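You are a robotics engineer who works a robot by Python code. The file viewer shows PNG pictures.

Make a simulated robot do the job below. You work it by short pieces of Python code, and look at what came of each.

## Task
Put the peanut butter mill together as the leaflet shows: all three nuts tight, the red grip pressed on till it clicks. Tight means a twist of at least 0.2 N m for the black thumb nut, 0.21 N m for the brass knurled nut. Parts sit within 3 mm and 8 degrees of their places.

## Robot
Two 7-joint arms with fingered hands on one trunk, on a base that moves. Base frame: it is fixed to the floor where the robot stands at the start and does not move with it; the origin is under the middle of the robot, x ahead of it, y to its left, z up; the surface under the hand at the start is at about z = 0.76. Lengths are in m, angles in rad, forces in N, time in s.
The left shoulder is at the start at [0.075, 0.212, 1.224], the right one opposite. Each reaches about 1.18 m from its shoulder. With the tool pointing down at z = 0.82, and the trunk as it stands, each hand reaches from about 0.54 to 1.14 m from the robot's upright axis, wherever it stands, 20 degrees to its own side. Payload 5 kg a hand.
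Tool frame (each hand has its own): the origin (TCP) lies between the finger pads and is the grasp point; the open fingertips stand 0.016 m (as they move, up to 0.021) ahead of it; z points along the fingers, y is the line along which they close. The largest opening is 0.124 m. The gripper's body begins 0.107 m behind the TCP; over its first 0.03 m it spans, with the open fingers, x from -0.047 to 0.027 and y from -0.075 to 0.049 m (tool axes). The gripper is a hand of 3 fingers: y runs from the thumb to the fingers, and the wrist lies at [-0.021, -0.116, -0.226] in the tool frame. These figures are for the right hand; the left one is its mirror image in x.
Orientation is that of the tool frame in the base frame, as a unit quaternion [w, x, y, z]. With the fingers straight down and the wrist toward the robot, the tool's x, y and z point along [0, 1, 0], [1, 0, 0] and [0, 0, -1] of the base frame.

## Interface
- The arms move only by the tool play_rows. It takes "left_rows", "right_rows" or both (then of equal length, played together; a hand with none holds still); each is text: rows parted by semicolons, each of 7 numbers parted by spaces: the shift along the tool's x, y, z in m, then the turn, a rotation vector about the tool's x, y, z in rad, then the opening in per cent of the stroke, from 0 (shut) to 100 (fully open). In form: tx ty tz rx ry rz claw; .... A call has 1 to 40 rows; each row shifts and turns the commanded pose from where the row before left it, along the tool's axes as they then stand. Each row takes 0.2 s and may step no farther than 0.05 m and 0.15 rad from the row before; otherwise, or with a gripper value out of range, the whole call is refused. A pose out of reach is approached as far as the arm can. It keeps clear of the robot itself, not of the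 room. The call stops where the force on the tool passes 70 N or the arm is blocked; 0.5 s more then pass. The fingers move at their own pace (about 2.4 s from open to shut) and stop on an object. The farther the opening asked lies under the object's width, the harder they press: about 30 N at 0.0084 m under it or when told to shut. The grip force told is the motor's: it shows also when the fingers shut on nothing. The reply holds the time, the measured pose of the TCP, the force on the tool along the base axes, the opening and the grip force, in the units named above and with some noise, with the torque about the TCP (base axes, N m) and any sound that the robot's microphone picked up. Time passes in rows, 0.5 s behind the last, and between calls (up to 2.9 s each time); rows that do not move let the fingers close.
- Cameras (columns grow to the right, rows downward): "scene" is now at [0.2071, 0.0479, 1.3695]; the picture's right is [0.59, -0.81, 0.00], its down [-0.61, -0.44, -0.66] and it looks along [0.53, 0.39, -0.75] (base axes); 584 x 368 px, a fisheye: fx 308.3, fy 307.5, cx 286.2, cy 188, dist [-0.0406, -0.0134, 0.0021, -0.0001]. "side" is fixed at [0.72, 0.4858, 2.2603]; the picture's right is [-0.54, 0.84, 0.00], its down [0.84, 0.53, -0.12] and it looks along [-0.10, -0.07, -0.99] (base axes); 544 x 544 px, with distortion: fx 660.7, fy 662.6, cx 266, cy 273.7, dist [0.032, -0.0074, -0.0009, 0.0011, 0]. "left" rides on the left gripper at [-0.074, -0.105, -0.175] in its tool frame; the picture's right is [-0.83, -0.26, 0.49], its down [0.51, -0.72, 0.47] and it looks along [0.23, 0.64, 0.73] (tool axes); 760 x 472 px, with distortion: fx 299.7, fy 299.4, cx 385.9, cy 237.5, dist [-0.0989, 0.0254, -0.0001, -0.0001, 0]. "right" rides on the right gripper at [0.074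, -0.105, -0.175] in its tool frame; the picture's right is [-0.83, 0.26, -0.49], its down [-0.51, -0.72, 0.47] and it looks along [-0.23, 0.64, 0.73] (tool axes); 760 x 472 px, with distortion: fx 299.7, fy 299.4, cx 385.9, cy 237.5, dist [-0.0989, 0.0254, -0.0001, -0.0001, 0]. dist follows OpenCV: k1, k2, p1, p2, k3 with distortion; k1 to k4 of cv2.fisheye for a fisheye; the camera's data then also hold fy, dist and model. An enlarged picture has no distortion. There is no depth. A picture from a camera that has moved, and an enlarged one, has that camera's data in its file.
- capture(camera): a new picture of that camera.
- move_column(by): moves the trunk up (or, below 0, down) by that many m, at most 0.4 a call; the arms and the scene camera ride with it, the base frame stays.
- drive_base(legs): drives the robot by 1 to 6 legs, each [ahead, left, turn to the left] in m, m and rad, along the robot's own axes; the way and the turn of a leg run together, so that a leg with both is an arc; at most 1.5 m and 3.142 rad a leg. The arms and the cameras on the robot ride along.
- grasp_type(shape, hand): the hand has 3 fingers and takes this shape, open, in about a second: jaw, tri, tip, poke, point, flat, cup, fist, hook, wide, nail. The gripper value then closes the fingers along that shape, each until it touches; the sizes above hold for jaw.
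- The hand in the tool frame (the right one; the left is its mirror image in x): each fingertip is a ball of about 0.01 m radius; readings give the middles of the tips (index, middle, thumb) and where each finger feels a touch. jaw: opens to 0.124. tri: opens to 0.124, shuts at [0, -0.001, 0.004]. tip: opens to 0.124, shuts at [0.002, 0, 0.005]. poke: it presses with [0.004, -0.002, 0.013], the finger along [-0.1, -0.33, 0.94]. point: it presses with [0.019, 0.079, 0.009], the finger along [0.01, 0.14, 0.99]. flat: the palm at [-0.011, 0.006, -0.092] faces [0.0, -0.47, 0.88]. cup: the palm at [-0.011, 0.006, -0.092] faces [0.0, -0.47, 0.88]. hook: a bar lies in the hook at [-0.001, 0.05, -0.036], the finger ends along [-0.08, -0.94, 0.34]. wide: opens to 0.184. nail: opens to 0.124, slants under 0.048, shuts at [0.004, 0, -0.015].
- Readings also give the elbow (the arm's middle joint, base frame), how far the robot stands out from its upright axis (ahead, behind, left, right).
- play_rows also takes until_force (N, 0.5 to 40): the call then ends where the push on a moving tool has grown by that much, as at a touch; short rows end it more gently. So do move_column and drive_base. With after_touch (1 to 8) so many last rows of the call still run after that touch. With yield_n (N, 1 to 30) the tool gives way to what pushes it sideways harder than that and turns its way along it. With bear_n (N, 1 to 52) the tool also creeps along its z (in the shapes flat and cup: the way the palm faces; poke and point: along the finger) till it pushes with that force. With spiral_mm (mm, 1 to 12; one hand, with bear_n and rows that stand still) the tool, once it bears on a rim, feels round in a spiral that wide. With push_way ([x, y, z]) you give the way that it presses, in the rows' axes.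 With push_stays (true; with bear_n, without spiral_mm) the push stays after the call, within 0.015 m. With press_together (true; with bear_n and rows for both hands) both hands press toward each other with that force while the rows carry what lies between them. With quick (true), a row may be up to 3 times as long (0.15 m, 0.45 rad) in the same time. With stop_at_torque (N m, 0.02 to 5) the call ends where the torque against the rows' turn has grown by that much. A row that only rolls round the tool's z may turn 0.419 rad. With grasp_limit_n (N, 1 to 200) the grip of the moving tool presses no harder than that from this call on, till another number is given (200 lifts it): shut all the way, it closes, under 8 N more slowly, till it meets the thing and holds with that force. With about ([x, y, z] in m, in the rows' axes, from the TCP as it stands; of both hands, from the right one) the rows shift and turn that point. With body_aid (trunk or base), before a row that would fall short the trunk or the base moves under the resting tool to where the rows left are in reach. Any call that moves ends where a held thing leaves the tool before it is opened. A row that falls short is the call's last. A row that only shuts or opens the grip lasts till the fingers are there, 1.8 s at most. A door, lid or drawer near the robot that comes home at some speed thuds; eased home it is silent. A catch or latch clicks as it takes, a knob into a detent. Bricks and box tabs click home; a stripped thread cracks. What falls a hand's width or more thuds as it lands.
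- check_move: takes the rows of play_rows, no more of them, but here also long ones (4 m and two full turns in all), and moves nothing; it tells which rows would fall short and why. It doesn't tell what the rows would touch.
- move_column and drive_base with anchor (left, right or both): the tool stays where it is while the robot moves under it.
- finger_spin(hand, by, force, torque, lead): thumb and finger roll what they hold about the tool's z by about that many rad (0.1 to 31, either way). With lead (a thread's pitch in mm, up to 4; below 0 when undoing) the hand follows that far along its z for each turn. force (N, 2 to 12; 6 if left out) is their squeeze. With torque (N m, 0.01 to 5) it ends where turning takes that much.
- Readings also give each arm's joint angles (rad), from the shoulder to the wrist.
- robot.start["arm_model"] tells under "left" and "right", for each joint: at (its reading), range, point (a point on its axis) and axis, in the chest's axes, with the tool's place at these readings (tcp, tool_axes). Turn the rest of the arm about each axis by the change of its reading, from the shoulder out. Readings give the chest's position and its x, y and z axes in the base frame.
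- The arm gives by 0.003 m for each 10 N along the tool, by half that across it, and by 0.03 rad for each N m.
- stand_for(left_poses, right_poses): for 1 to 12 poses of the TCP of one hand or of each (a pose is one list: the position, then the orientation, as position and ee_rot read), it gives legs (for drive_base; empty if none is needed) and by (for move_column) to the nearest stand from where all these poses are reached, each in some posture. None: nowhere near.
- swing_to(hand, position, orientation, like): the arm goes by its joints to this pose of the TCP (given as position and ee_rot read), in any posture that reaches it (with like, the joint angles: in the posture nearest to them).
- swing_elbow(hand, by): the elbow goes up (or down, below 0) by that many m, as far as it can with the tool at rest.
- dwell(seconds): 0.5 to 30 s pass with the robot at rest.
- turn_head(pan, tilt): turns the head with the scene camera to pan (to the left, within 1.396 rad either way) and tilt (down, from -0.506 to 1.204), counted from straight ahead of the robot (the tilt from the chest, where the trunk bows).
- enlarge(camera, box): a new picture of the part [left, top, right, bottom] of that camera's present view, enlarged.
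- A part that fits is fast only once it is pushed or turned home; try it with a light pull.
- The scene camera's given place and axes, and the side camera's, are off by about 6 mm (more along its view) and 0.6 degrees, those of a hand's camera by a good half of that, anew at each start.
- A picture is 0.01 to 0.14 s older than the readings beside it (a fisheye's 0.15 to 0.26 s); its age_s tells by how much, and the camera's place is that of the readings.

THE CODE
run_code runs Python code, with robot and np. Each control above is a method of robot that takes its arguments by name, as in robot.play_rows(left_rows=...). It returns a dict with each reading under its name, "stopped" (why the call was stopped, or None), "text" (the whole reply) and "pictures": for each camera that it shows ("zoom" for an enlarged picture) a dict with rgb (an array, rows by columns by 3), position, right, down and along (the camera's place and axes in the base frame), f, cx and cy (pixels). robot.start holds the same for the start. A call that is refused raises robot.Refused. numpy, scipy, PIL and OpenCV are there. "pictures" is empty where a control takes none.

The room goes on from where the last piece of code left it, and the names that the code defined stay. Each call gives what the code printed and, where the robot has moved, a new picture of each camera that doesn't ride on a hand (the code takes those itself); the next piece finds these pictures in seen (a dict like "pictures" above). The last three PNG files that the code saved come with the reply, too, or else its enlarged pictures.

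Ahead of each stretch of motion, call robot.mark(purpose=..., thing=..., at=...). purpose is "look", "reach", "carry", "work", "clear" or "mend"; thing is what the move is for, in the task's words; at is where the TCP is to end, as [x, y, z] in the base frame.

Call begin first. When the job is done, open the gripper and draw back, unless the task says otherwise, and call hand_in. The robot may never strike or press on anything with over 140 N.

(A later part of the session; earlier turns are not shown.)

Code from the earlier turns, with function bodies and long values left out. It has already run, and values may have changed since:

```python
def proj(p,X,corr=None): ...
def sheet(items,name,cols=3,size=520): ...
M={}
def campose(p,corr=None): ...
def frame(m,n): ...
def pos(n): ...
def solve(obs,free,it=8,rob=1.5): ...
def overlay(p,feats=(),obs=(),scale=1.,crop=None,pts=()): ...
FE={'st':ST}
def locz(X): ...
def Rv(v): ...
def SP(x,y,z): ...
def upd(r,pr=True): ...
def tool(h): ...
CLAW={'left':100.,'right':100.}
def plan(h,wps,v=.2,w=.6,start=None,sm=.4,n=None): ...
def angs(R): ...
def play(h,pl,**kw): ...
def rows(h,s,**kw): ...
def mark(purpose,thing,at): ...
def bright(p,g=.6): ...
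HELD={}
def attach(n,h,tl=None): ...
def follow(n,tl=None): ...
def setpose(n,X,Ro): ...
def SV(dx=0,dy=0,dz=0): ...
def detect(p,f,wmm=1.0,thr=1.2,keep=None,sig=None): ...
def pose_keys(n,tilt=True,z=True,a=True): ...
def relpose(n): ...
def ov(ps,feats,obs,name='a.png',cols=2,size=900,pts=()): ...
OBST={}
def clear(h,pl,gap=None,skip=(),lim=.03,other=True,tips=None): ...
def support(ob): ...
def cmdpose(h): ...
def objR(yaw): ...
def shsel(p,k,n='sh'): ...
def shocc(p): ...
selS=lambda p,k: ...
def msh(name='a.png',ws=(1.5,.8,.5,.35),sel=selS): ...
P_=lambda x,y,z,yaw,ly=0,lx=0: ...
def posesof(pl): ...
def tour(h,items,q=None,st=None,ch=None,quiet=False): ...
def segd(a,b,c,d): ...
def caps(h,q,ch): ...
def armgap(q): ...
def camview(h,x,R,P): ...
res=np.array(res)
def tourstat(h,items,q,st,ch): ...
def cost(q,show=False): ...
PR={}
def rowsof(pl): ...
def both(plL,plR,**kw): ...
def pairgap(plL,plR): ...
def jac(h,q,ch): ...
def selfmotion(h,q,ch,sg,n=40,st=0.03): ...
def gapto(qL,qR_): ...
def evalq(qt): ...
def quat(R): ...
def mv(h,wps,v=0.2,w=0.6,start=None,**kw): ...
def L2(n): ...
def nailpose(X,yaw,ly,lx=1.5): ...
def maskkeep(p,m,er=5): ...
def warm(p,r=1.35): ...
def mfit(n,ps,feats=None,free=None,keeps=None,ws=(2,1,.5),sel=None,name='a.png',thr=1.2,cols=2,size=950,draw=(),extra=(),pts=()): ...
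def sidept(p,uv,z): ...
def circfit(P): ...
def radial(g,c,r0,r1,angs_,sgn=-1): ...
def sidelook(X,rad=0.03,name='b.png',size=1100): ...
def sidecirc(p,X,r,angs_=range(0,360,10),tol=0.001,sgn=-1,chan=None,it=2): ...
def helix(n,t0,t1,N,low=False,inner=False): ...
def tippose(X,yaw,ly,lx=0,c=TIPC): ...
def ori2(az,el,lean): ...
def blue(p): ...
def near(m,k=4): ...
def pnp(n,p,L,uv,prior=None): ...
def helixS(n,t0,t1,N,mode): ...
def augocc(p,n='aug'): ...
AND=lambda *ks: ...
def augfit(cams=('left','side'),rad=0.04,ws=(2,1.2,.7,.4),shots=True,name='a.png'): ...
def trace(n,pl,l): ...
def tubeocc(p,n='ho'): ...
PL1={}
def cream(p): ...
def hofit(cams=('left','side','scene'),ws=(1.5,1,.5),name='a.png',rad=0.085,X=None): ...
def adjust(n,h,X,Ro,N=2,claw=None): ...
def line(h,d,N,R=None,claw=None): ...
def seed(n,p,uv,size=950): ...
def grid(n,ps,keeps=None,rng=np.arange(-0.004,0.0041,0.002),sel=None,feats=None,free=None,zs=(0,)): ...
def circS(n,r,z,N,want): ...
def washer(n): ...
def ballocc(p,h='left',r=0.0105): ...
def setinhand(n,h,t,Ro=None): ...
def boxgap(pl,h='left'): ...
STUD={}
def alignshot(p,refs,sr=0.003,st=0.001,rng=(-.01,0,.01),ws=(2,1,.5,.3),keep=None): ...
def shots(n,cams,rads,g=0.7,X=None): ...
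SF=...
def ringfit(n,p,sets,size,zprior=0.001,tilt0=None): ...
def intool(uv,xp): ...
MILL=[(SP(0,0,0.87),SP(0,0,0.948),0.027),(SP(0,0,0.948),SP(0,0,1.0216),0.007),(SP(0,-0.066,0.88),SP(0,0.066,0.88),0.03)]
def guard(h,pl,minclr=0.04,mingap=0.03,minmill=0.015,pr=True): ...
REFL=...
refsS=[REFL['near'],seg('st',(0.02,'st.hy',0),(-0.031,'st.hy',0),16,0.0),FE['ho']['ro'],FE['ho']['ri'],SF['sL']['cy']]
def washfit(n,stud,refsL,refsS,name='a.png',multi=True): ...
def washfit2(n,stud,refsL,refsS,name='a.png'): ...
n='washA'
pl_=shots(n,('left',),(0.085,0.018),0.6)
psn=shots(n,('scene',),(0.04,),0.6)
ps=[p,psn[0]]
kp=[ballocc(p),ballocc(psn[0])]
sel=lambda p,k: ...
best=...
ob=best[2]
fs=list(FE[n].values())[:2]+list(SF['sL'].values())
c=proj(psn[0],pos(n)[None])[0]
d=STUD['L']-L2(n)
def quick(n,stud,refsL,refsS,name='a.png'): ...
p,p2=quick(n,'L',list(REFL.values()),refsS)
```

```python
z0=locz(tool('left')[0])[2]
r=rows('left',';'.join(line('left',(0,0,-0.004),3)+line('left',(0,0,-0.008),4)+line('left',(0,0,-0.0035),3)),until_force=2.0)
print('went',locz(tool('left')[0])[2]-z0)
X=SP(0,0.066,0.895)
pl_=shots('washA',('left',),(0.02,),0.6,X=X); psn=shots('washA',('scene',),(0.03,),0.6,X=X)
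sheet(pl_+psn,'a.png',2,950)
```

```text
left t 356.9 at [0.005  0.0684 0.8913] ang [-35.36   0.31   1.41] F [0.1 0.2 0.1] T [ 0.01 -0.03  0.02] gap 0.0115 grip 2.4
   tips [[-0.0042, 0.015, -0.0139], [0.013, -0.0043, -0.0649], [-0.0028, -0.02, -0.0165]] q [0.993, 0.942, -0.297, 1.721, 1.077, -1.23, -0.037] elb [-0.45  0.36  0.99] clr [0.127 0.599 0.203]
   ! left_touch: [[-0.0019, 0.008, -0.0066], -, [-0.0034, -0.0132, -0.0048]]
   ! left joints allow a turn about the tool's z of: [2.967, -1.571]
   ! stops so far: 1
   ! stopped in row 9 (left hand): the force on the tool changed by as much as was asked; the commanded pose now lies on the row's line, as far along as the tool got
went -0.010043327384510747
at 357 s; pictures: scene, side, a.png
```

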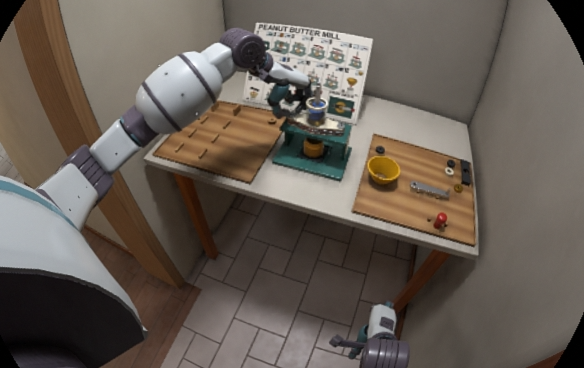

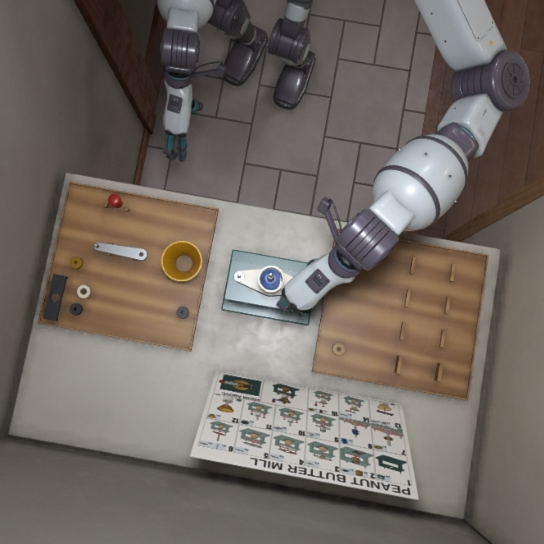

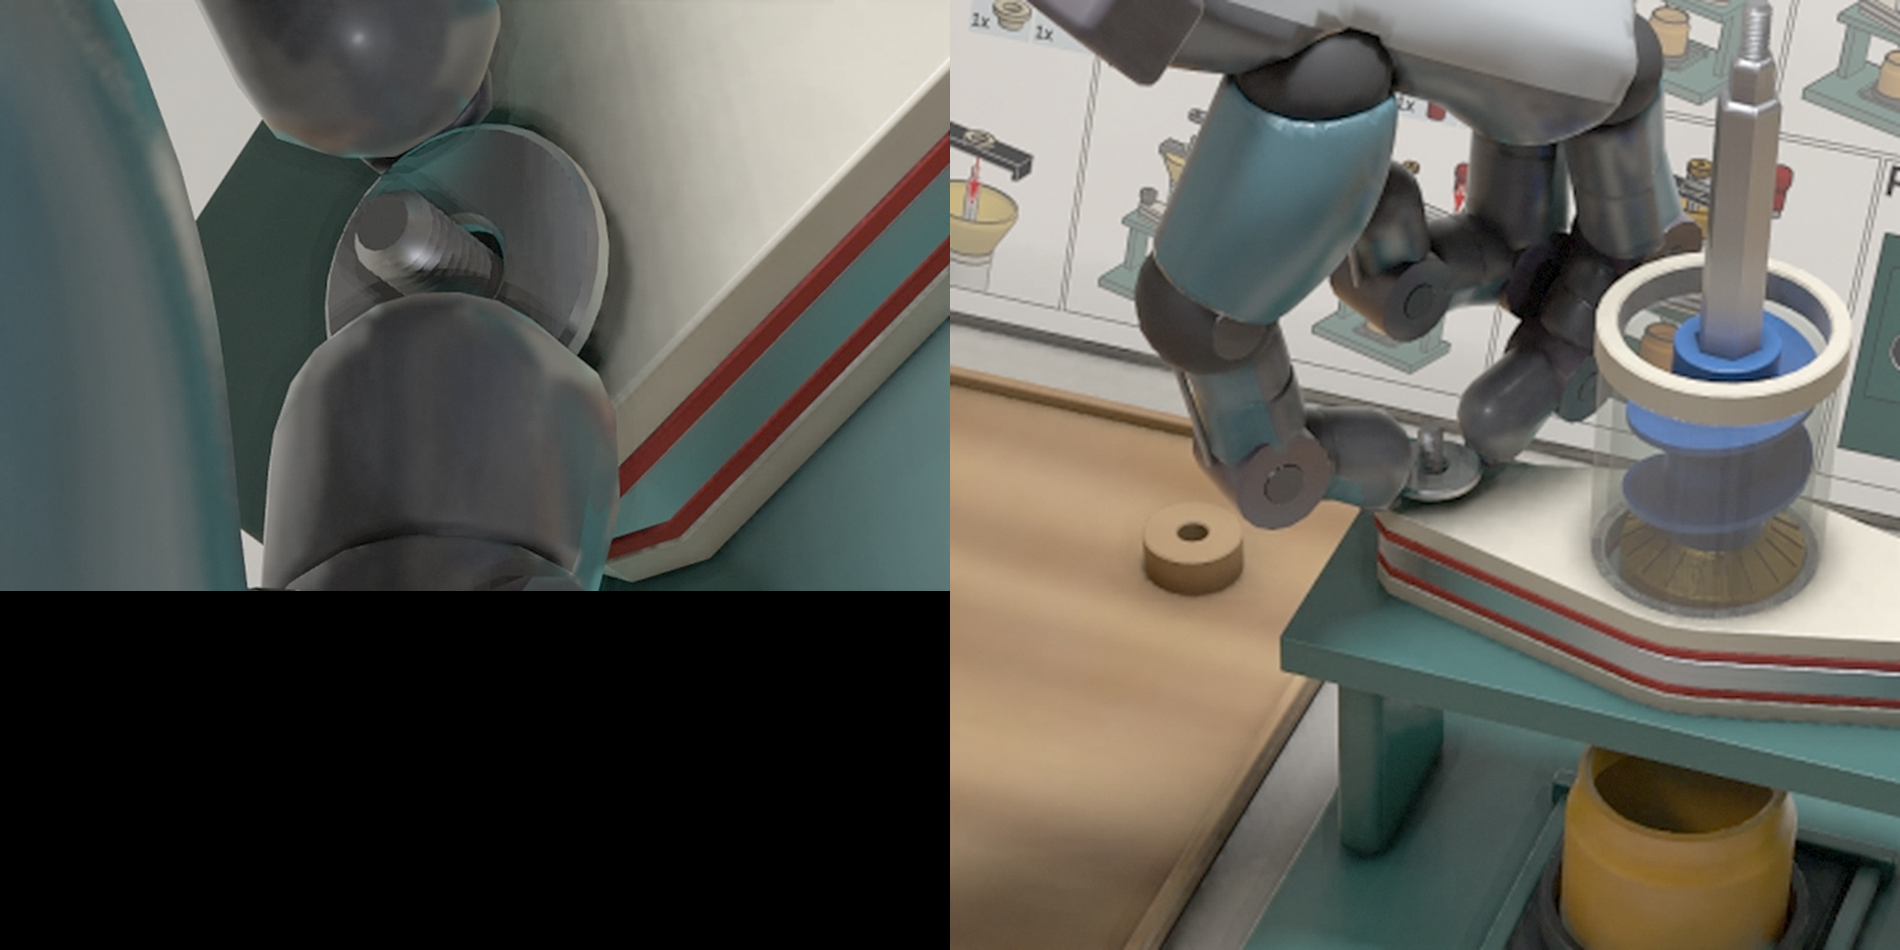

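```python
M.update({'n.ro':0.0135,'n.ri':0.0039,'n.r':0.0033,'n.R':0.014,'n.h':-0.009,'n.c':-0.0006})
def nutF(n,k='n'): return {'ro':circS(n,k+'.ro',0,48,0),'ri':circS(n,k+'.ri',0,24,0),'ob':circS(n,k+'.R',k+'.h',24,1),'ic':circS(n,k+'.r',k+'.c',12,-1)}
for n_ in('nutA','nutB'): FE[n_]=nutF(n_); M.setdefault(n_+'.a',M['st.a']); M.setdefault(n_+'.rx',0.); M.setdefault(n_+'.ry',0.)
def br(p,g):
    q=dict(p); q['rgb']=np.array(bright(p,g)); return q
pA=[br(PR['nutA'],.55)]+shots('nutA',('scene','side'),(0.025,),0.55)
pB=[br(PL1['nutB'],.55)]+shots('nutB',('side',),(0.06,),0.55)
ov(pA+pB,list(FE['nutA'].values())+list(FE['nutB'].values())+list(FE['bush'].values()),[],'a.png',3,660)
```

```text
at 357 s; pictures: a.png
```

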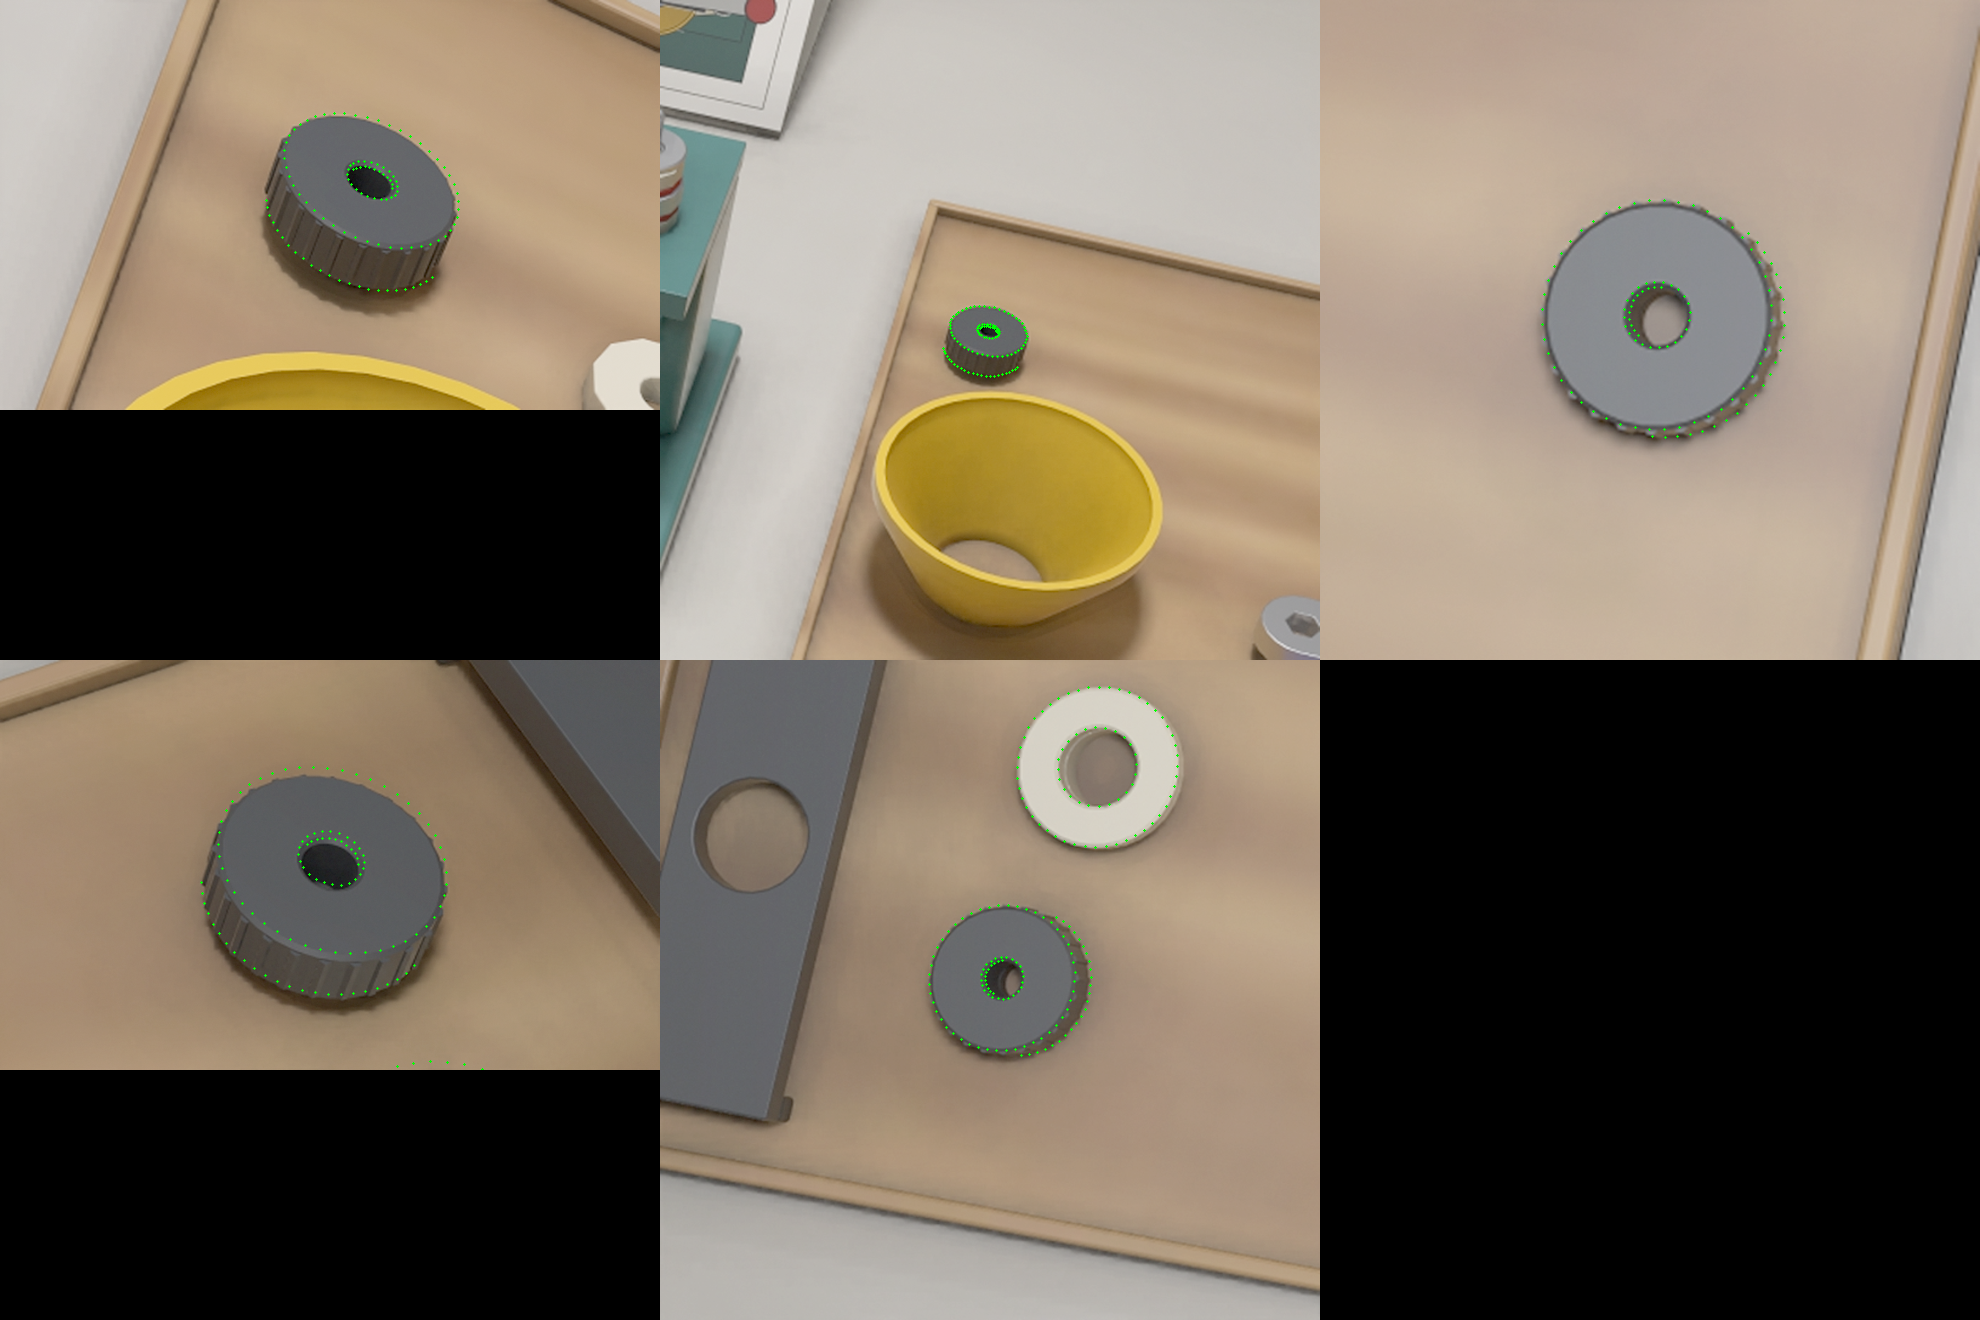

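```python
mark('clear','second washer',SP(0.005,0.06,1.04))
r=rows('left',';'.join(line('left',(0,0,-0.0015),1)+['0 0 0 0 0 0 19'])); CLAW['left']=19
HELD.pop('washA',None); setpose('washA',SP(0,0.066,0.8928),objR(0))
x,R=tool('left')
wps=[(x+[0,0,0.04],R),(SP(0.005,0.075,1.0),ori2(-28,1,0)),(SP(0.012,0.045,1.055),ori2(-20,0,0))]
pl=plan('left',wps,v=0.15,w=0.6,start=cmdpose('left')); guard('left',pl); clear('left',pl); g=boxgap(pl); print(g); assert min(g)>3
r=play('left',pl)
r=robot.grasp_type(shape='tip',hand='left'); upd(r,False); CLAW['left']=100
TIP=np.array([-0.001,-0.0005,0.004])
Rg=ori2(-10,0,0); Xg=pos('nutA')-[0,0,0.003]-Rg@TIP; print(locz(Xg))
mark('reach','thumb nut',Xg)
wps=[(SP(0.04,-0.06,1.05),ori2(-14,0,0),{'claw':32}),(SP(0.08,-0.165,0.96),Rg),(Xg+[0,0,0.07],Rg),(Xg+[0,0,0.022],Rg,{'v':0.05})]
pl=plan('left',wps,v=0.15,w=0.6,start=cmdpose('left')); guard('left',pl); clear('left',pl); g=boxgap(pl); print(g)
pw=shots('washA',('scene',),(0.03,),0.8); ov(pw,list(FE['washA'].values())[:2],[],'a.png',1,900)
```

```text
left t 358.3 at [0.006  0.0686 0.887 ] ang [-35.34   0.34   1.37] F [-1.   0.4  0.2] T [ 0.01 -0.05  0.  ] gap 0.0239 grip 0.0
   tips [[-0.0037, 0.0217, -0.0147], [0.0131, -0.005, -0.0577], [-0.0019, -0.0226, -0.0173]] q [0.991, 0.941, -0.298, 1.719, 1.075, -1.229, -0.037] elb [-0.45  0.36  0.99] clr [0.127 0.599 0.202]
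   ! left joints allow a turn about the tool's z of: [2.967, -1.571]
   ! stops so far: 1
guard: rows 8 clr [0.12  0.563 0.207] armgap 0.489 mill 0.089(row 1) margin 0.44(j6) err 0.0000 q [ 1.3   0.91 -0.36  1.79  0.95 -1.57  0.33]
clear: studL 6.4 mm (row 1), shaft 18.9 mm (row 1), stack 9.4 mm (row 1), burr 26.5 mm (row 1), aug 14.8 mm (row 1), tube 7.9 mm (row 1)
[np.float64(25.3), np.float64(20.8)]
left t 360.4 at [0.0107 0.045  1.0524] ang [-19.82   0.16   0.33] F [-0.1 -0.2 -0.1] T [-0.03  0.01  0.01] gap 0.0241 grip 0.1
   tips [[-0.0037, 0.0217, -0.0147], [0.0129, -0.0046, -0.0575], [-0.0018, -0.0227, -0.0151]] q [1.292, 0.911, -0.346, 1.799, 0.949, -1.564, 0.33] elb [-0.39  0.34  1.04] clr [0.13  0.564 0.276]
   ! left joints allow a turn about the tool's z of: [3.142, -2.618]
   ! stops so far: 1
[ 0.0914 -0.1824  0.7808]
guard: rows 20 clr [0.134 0.317 0.12 ] armgap 0.309 mill 0.032(row 20) margin 0.37(j6) err 0.0000 q [ 1.29  0.49 -0.69  1.42  0.45 -1.29  0.62]
clear: shaft 16.0 mm (row 3), table 20.9 mm (row 20), hop 16.7 mm (row 20), nutA 12.7 mm (row 20)
[np.float64(102.0), np.float64(26.2)]
at 362 s; pictures: scene, side, a.png
```

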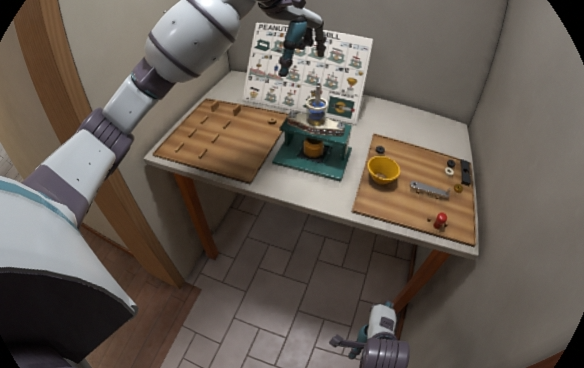

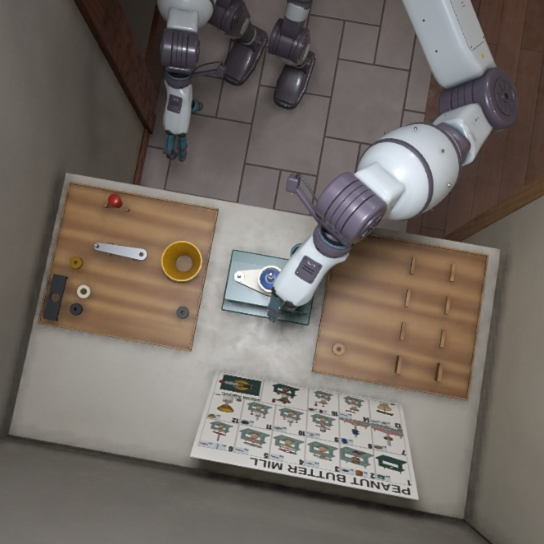

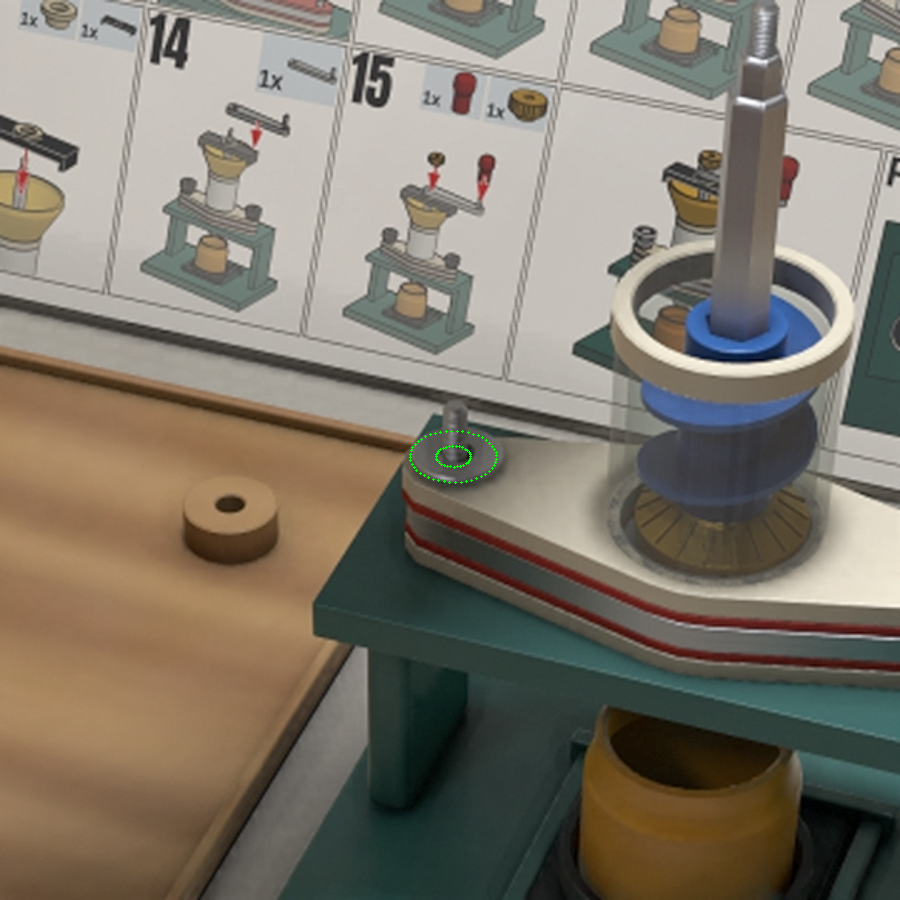

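```python
import inspect
print(tool('left')); print(CLAW)
print(list(OBST.keys()) if isinstance(OBST,dict) else OBST)
print(MILL)
print(len(pl) if hasattr(pl,'__len__') else pl)
print(FE['nutA'])
```

```text
(array([0.5889, 0.459 , 1.0527]), array([[-0.0551,  0.9985,  0.0061],
       [ 0.9985,  0.0552, -0.0023],
       [-0.0027,  0.0059, -1.    ]]))
{'left': 100, 'right': 100.0}
['deck', 'legL', 'legR', 'base', 'studL', 'studR', 'shaft', 'leaflet', 'wallL', 'wallR', 'table', 'jar', 'stack', 'hop', 'hop2', 'burr', 'aug', 'tube', 'crank', 'pin', 'red', 'nutA', 'nutB', 'bush', 'bnut']
[(array([0.5967, 0.4134, 0.87  ]), array([0.5967, 0.4134, 0.948 ]), 0.027), (array([0.5967, 0.4134, 0.948 ]), array([0.5967, 0.4134, 1.0216]), 0.007), (array([0.6226, 0.3527, 0.88  ]), array([0.5709, 0.4741, 0.88  ]), 0.03)]
2
{'ro': <function circS.<locals>.f at 0x7efdae42bec0>, 'ri': <function circS.<locals>.f at 0x7efdae42a0c0>, 'ob': <function circS.<locals>.f at 0x7efdae428400>, 'ic': <function circS.<locals>.f at 0x7efdae4299e0>}
at 362 s; pictures: none, as the robot has not moved
```

```python
import types,dis
r=play('left',pl)
print(r['text'])
print(relpose('nutA'))
ps=shots('nutA',('left','side'),(0.035,0.035))
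print([ (type(p),list(p.keys())) for p in ps][:1])
```

```text
left t 366.1 at [ 0.0922 -0.1819  0.8028] ang [-10.07  -0.25  -0.26] F [-0.4  0.2  0.1] T [-0.03  0.01  0.04] gap 0.0401 grip 0.1
   tips [[0.0, 0.0287, 0.005], [0.0129, -0.0046, -0.0575], [-0.0008, -0.0306, 0.0026]] q [1.299, 0.483, -0.688, 1.41, 0.45, -1.292, 0.613] elb [-0.34  0.15  0.94] clr [0.306 0.316 0.121]
   ! left joints allow a turn about the tool's z of: [1.92, -2.094]
   ! stops so far: 1
t: 366.1
left_position: [0.7532, 0.2825, 0.803]
left_ee_rot: [-0.003, 0.623, 0.782, 0.0]
left_contact_force: [-0.4, 0.0, 0.1]
left_ft_torque: [-0.03, 0.0, 0.04]
left_finger_gap: 0.0401
left_grasp_force: 0.1
left_shape: tip
left_fingertips: [[0.0, 0.0287, 0.005], [0.0129, -0.0046, -0.0575], [-0.0008, -0.0306, 0.0026]]
left_joint angles: [1.299, 0.483, -0.688, 1.41, 0.45, -1.292, 0.613]
left_elbow: [0.2231, 0.4155, 0.9417]
right_position: [0.352, 0.0019, 0.5733]
right_ee_rot: [-0.037, 0.629, 0.776, 0.016]
right_contact_force: [0.4, 0.1, 0.2]
right_ft_torque: [0.0, 0.02, 0.03]
right_finger_gap: 0.1239
right_grasp_force: 0.2
right_shape: jaw
right_fingertips: [[0.0091, 0.0714, 0.0051], [-0.0162, 0.0721, 0.0054], [-0.0001, -0.0728, 0.0023]]
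right_joint angles: [0.183, 0.052, -0.389, 2.051, -0.199, -1.126, 0.346]
right_elbow: [-0.1296, -0.2767, 0.7565]
left joints allow a turn about the tool's z of: [1.92, -2.094]
trunk travel left (down, up): [-0.42, 0.144]
robot x, y, heading: [-0.1234, -0.0494, 0.139]
stands out: [0.975, 0.264, 0.51, 0.301]
chest position: [-0.0657, -0.0424, 1.2337]
chest axes: [[0.8723, 0.1188, -0.4744], [-0.1349, 0.9909, 0.0], [0.47, 0.064, 0.8803]]
head pan, tilt: [0.627, 0.853]
stops so far: 1
nutA at [ 0.0908 -0.1833  0.7798] yaw 0.00 top leans (x,y) deg [0. 0.]
None
[(<class 'dict'>, ['position', 'right', 'down', 'along', 'f', 'cx', 'cy', 'age_s', 'rgb', 'cam', '_R', 'shot', 'occ'])]
at 366 s; pictures: scene, side, 3345_zoom.png, 3349_zoom.png, 3353_zoom.png
```

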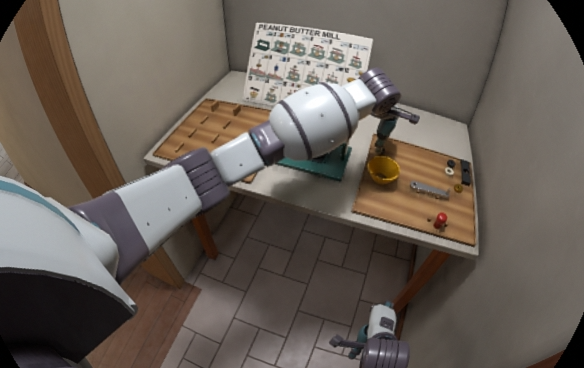

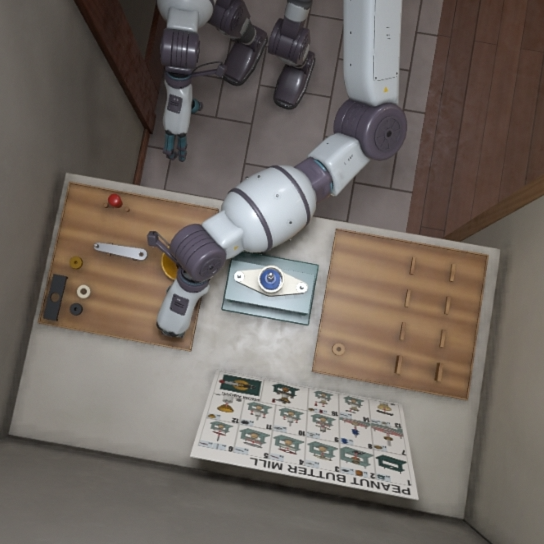

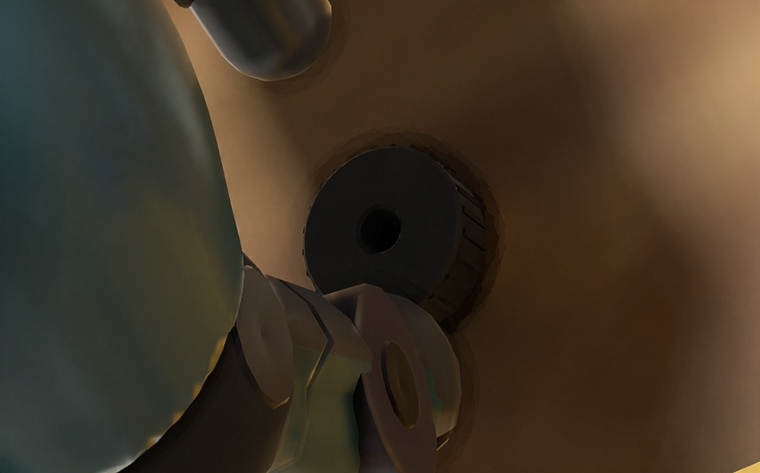

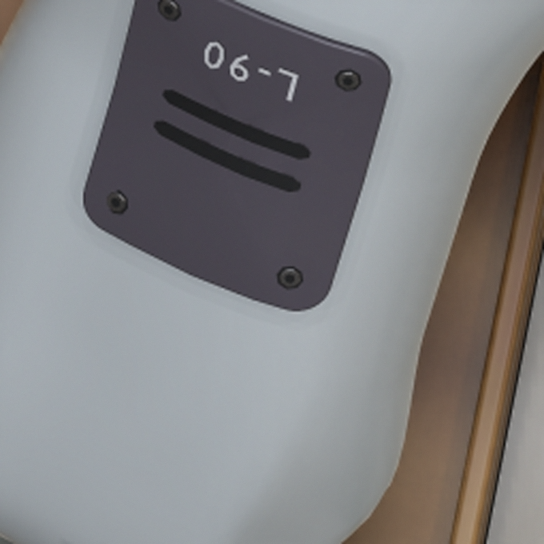

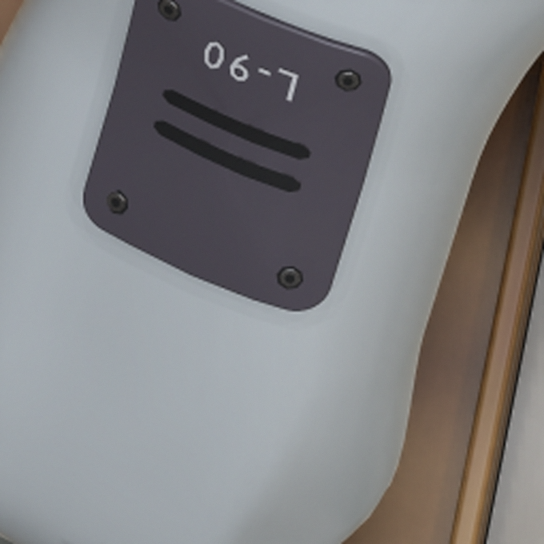

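```python
pL=ps[0]
pL2=br(pL,0.55)
print(type(pL2))
res=mfit('nutA',[pL2],free=pose_keys('nutA',tilt=False,z=False,a=False),sel=['ro','ri'],ws=(2,1,0.5),cols=1,size=1100)
print(res if not isinstance(res,(list,tuple)) else type(res))
relpose('nutA')
X,R=tool('left'); print(locz(X),angs(R))
print(TIP)
```

```text
<class 'dict'>
Traceback (most recent call last):
  File "code249", line 4, in <module>
    res=mfit('nutA',[pL2],free=pose_keys('nutA',tilt=False,z=False,a=False),sel=['ro','ri'],ws=(2,1,0.5),cols=1,size=1100)
  File "code173", line 12, in mfit
    ob=[detect(p,f,w,thr,keeps[i] if keeps else None) for i,p in enumerate(ps) for k,f in fd.items() if sel is None or sel(p,k)]
                                                                                                                       ~~~^^^^^
TypeError: 'list' object is not callable
at 366 s; pictures: none, as the robot has not moved
```

```python
res=mfit('nutA',[pL2],free=pose_keys('nutA',tilt=False,z=False,a=False),sel=lambda p,k:k in('ro','ri'),ws=(2,1,0.5),cols=1,size=1100)
relpose('nutA')
X,R=tool('left'); print(locz(X),angs(R))
print(TIP)
```

```text
res 2.32 n 49
nutA at [ 0.0899 -0.1833  0.7798] yaw 0.00 top leans (x,y) deg [0. 0.]
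nutA at [ 0.0899 -0.1833  0.7798] yaw 0.00 top leans (x,y) deg [0. 0.]
[ 0.0922 -0.1819  0.8028] [-10.0669  -0.2477  -0.2643]
[-0.001  -0.0005  0.004 ]
at 366 s; pictures: a.png
```

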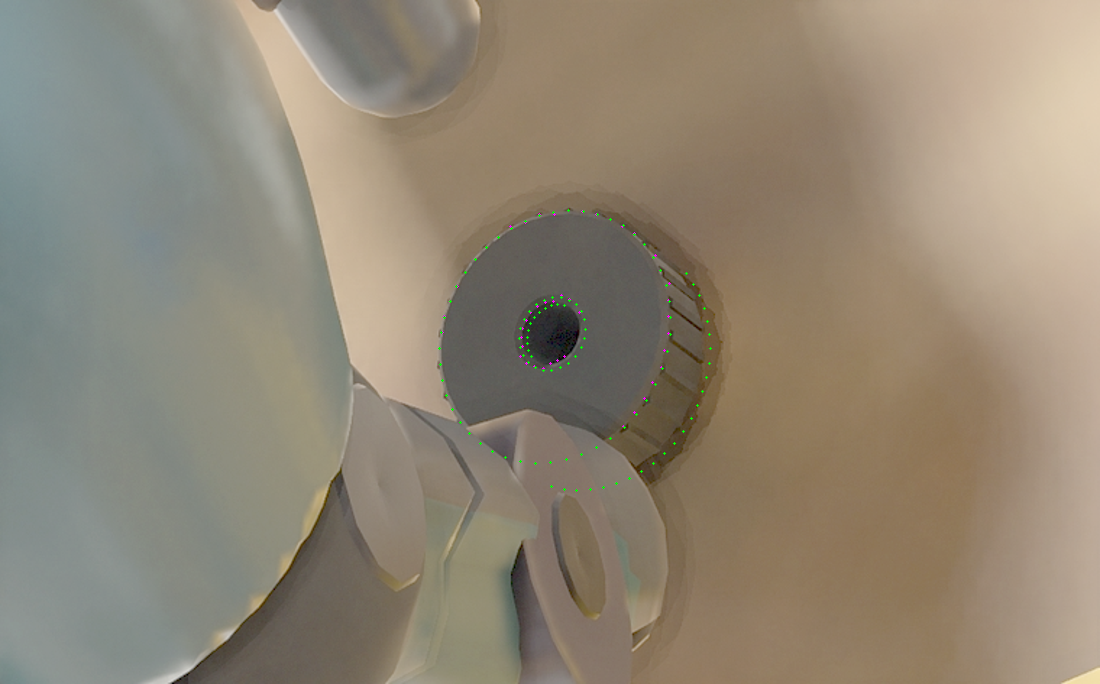

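```python
Rg=ori2(-10,0,0)
TIPM=np.array([-0.0005,-0.001,0.004])
Xg=SP(0.0899,-0.1833,0.7772)-Rg@TIPM
X,R=tool('left')
d=Xg-X
print(locz(Xg),d)
mark('reach','thumb nut',Xg)
rw=line('left',d,4,R=None)
print(rw)
```

```text
[ 0.091  -0.183   0.7812] [-0.0007 -0.0014 -0.0216]
['-0.00041 -0.00009 0.00541 0 0 0 32', '-0.00041 -0.00009 0.00541 0 0 0 32', '-0.00041 -0.00009 0.00541 0 0 0 32', '-0.00041 -0.00009 0.00541 0 0 0 32']
at 366 s; pictures: none, as the robot has not moved
```

```python
r=rows('left','; '.join(rw),until_force=4)
if r['stopped'] is None:
    r=rows('left','0 0 0 0 0 0 0',grasp_limit_n=10)
    print(r['text'].split('right_position')[0])
ps=shots('nutA',('left',),(0.035,))
```

```text
left t 367.8 at [ 0.0906 -0.1818  0.7828] ang [-10.15  -0.24  -0.22] F [ 0.6 -0.4  1.1] T [-0.03 -0.04  0.02] gap 0.0404 grip 0.1
   tips [[0.0, 0.0287, 0.005], [0.0129, -0.0046, -0.0575], [-0.0008, -0.0306, 0.0026]] q [1.276, 0.478, -0.689, 1.395, 0.435, -1.26, 0.616] elb [-0.35  0.15  0.93] clr [0.307 0.317 0.107]
   ! left_touch: [[-0.0056, 0.0322, 0.0161], -, -]
   ! left joints allow a turn about the tool's z of: [1.92, -2.094]
   ! stops so far: 1
   ! stopped in row 4 (left hand): the force on the tool changed by as much as was asked; the commanded pose now lies on the row's line, as far along as the tool got
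at 368 s; pictures: scene, side, 3363_zoom.png
```

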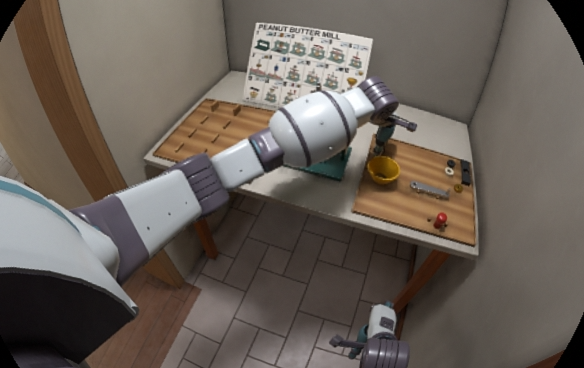

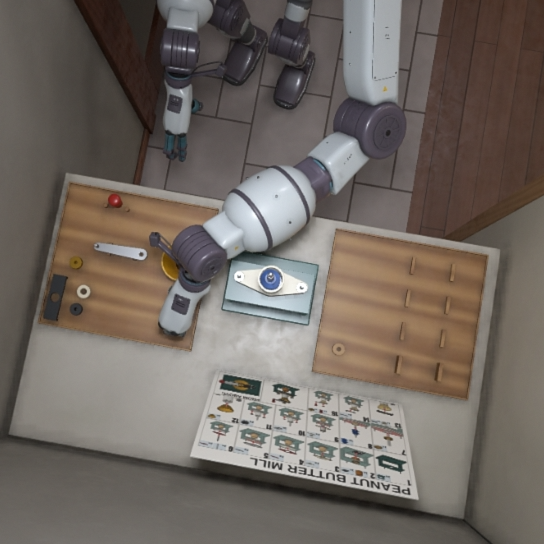

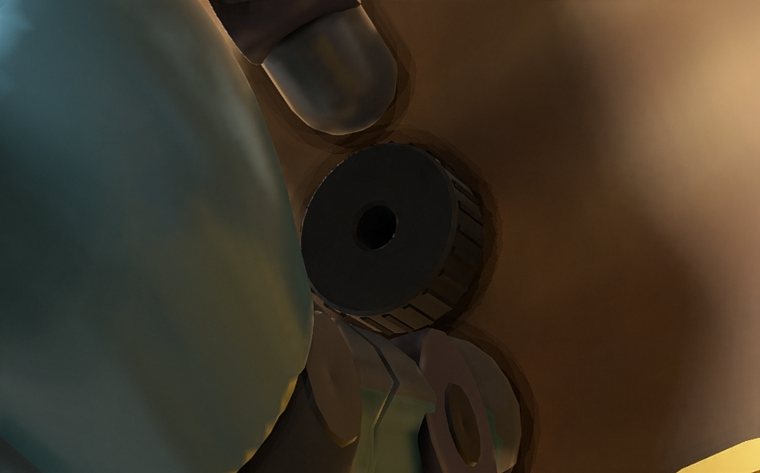

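```python
X,R=tool('left')
Rn=ori2(-10,2.3,0)
mid=X+R@TIPM
# index stays at its height (0.2 mm up), the thumb comes down
idx=np.array([0,0.0287,0.005]); 
Xn=SP(0.0899,-0.1833,0)-Rn@TIPM
Xn[2]=(X+R@idx)[2]+0.0001-(Rn@idx)[2]
print(locz(Xn), 'thumb z',(Xn+Rn@np.array([-0.0008,-0.0306,0.0026]))[2])
Xc,Rc=cmdpose('left'); print(locz(Xc),angs(Rc))
rw=line('left',Xn-X,2,R=Rn)
print(rw)
```

```text
[ 0.0908 -0.183   0.7816] thumb z 0.777805889063678
[ 0.0913 -0.1828  0.7819] [-10.1486  -0.236   -0.2229]
['-0.00040 0.00038 0.00060 0 0 0 32', '-0.00040 0.00038 0.00060 0 0 0 32']
at 368 s; pictures: scene, side
```

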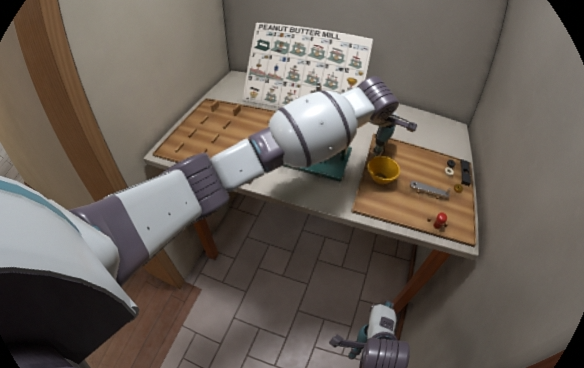

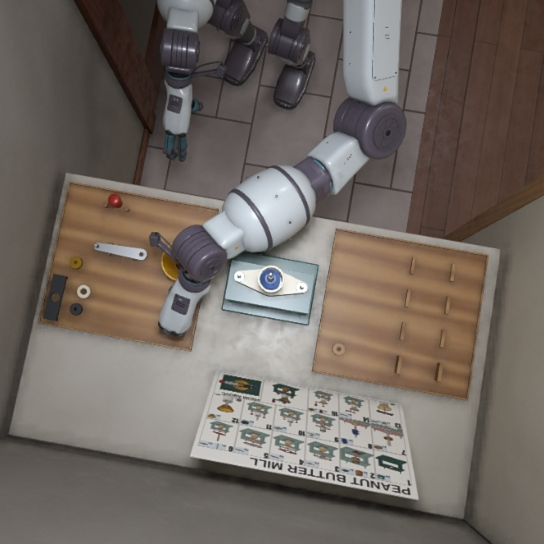

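```python
from scipy.spatial.transform import Rotation as Rot_
def rel(h,d,Rn=None,N=2,claw=None,R0=None):
    """rows: shift d (base axes) and turn to Rn, from the measured orientation"""
    if R0 is None: R0=tool(h)[1]
    if Rn is None: Rn=R0
    rv=Rot_.from_matrix(R0.T@Rn).as_rotvec()/N
    out=[];R=R0.copy()
    cl=CLAW[h] if claw is None else claw
    for i in range(N):
        t=R.T@(np.asarray(d)/N)
        c=cl[i] if isinstance(cl,(list,tuple)) else cl
        out.append('%.5f %.5f %.5f %.5f %.5f %.5f %g'%(*t,*rv,c))
        R=R@Rot_.from_rotvec(rv).as_matrix()
    return out
d=Xn-X; d[2]=-0.0009
rw=rel('left',d,Rn,2)
print(rw)
r=rows('left','; '.join(rw+['0 0 0 0 0 0 0']),grasp_limit_n=10)
ps=shots('nutA',('left',),(0.035,))
```

```text
['-0.00053 0.00022 0.00045 -0.02201 -0.00204 -0.00134 32', '-0.00053 0.00021 0.00045 -0.02201 -0.00204 -0.00134 32']
left t 369.9 at [ 0.0906 -0.1834  0.7821] ang [-9.81  0.14  2.24] F [-1.3  0.3  3. ] T [-0.    0.12 -0.01] gap 0.0206 grip 10.3
   tips [[-0.0015, 0.0164, 0.0043], [0.013, -0.0053, -0.06], [0.0002, -0.0251, 0.004]] q [1.257, 0.483, -0.686, 1.422, 0.4, -1.23, 0.642] elb [-0.36  0.15  0.93] clr [0.303 0.317 0.103]
   ! left_touch: [[-0.0004, 0.0092, 0.0046], -, [0.0003, -0.0211, 0.0083]]
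   ! left joints allow a turn about the tool's z of: [1.92, -2.094]
   ! stops so far: 1
at 370 s; pictures: scene, side, 3385_zoom.png
```

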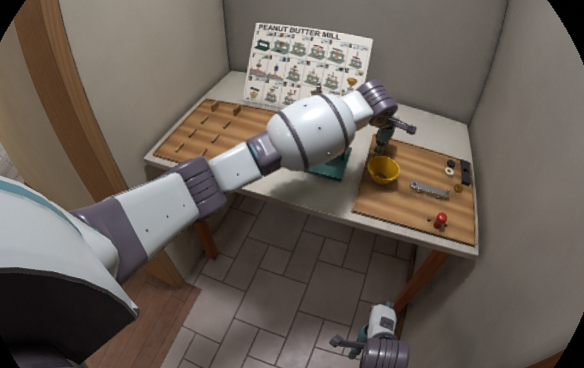

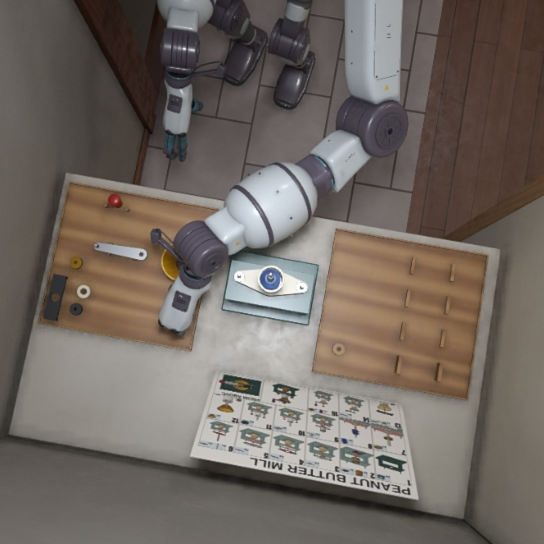

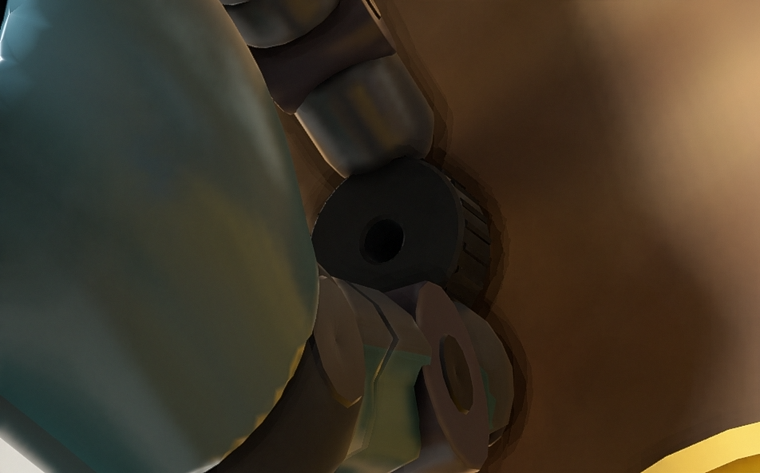

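```python
pL2=br(ps[0],0.55)
res=mfit('nutA',[pL2],free=pose_keys('nutA',tilt=False,z=False,a=False),sel=lambda p,k:k in('ro','ri'),ws=(2,1,0.5),cols=1,size=1100)
X,R=tool('left')
print('in tool',R.T@(pos('nutA')-X))
```

```text
res 2.24 n 29
nutA at [ 0.088  -0.1826  0.7798] yaw 0.00 top leans (x,y) deg [0. 0.]
in tool [ 0.0004 -0.0028  0.0022]
at 370 s; pictures: a.png
```

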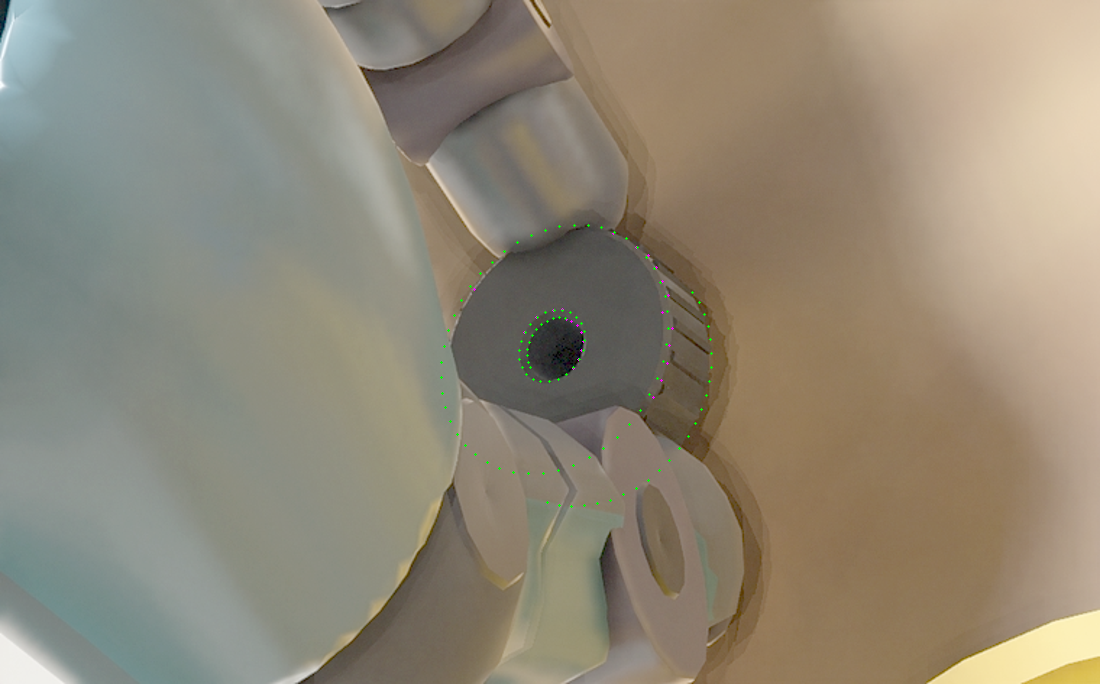

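```python
attach('nutA','left')
if 'nutA' in OBST: 
    try: OBST.pop('nutA')
    except Exception as e: print(e)
tgt=SP(STUD['L'][0],STUD['L'][1],0.93)
mark('carry','thumb nut',tgt)
r=rows('left','; '.join(rel('left',[0,0,0.004],N=1)+rel('left',[0,0,0.021],N=2)))
follow('nutA')
ps=shots('nutA',('left',),(0.035,))
pL2=br(ps[0],0.55)
res=mfit('nutA',[pL2],free=pose_keys('nutA',tilt=False,z=False,a=False),sel=lambda p,k:k in('ro','ri'),ws=(2,1,0.5),cols=1,size=1100)
X,R=tool('left')
print('in tool',R.T@(pos('nutA')-X))
```

```text
left t 371.0 at [ 0.0921 -0.1815  0.8038] ang [-9.81  0.16  2.56] F [-0.6  0.9 -0.1] T [0.01 0.01 0.01] gap 0.0196 grip 4.5
   tips [[-0.0035, 0.018, 0.0053], [0.0132, -0.0026, -0.0685], [0.0002, -0.0251, 0.004]] q [1.271, 0.49, -0.675, 1.447, 0.408, -1.264, 0.637] elb [-0.35  0.15  0.94] clr [0.301 0.319 0.115]
   ! left_touch: [[-0.0012, 0.0108, 0.0052], -, [0.0001, -0.016, 0.0043]]
   ! left joints allow a turn about the tool's z of: [2.094, -2.269]
   ! stops so far: 1
res 2.47 n 30
nutA at [ 0.0891 -0.1806  0.8015] yaw -0.00 top leans (x,y) deg [-0.31  0.07]
in tool [ 0.0003 -0.0032  0.0022]
at 371 s; pictures: scene, side, a.png
```

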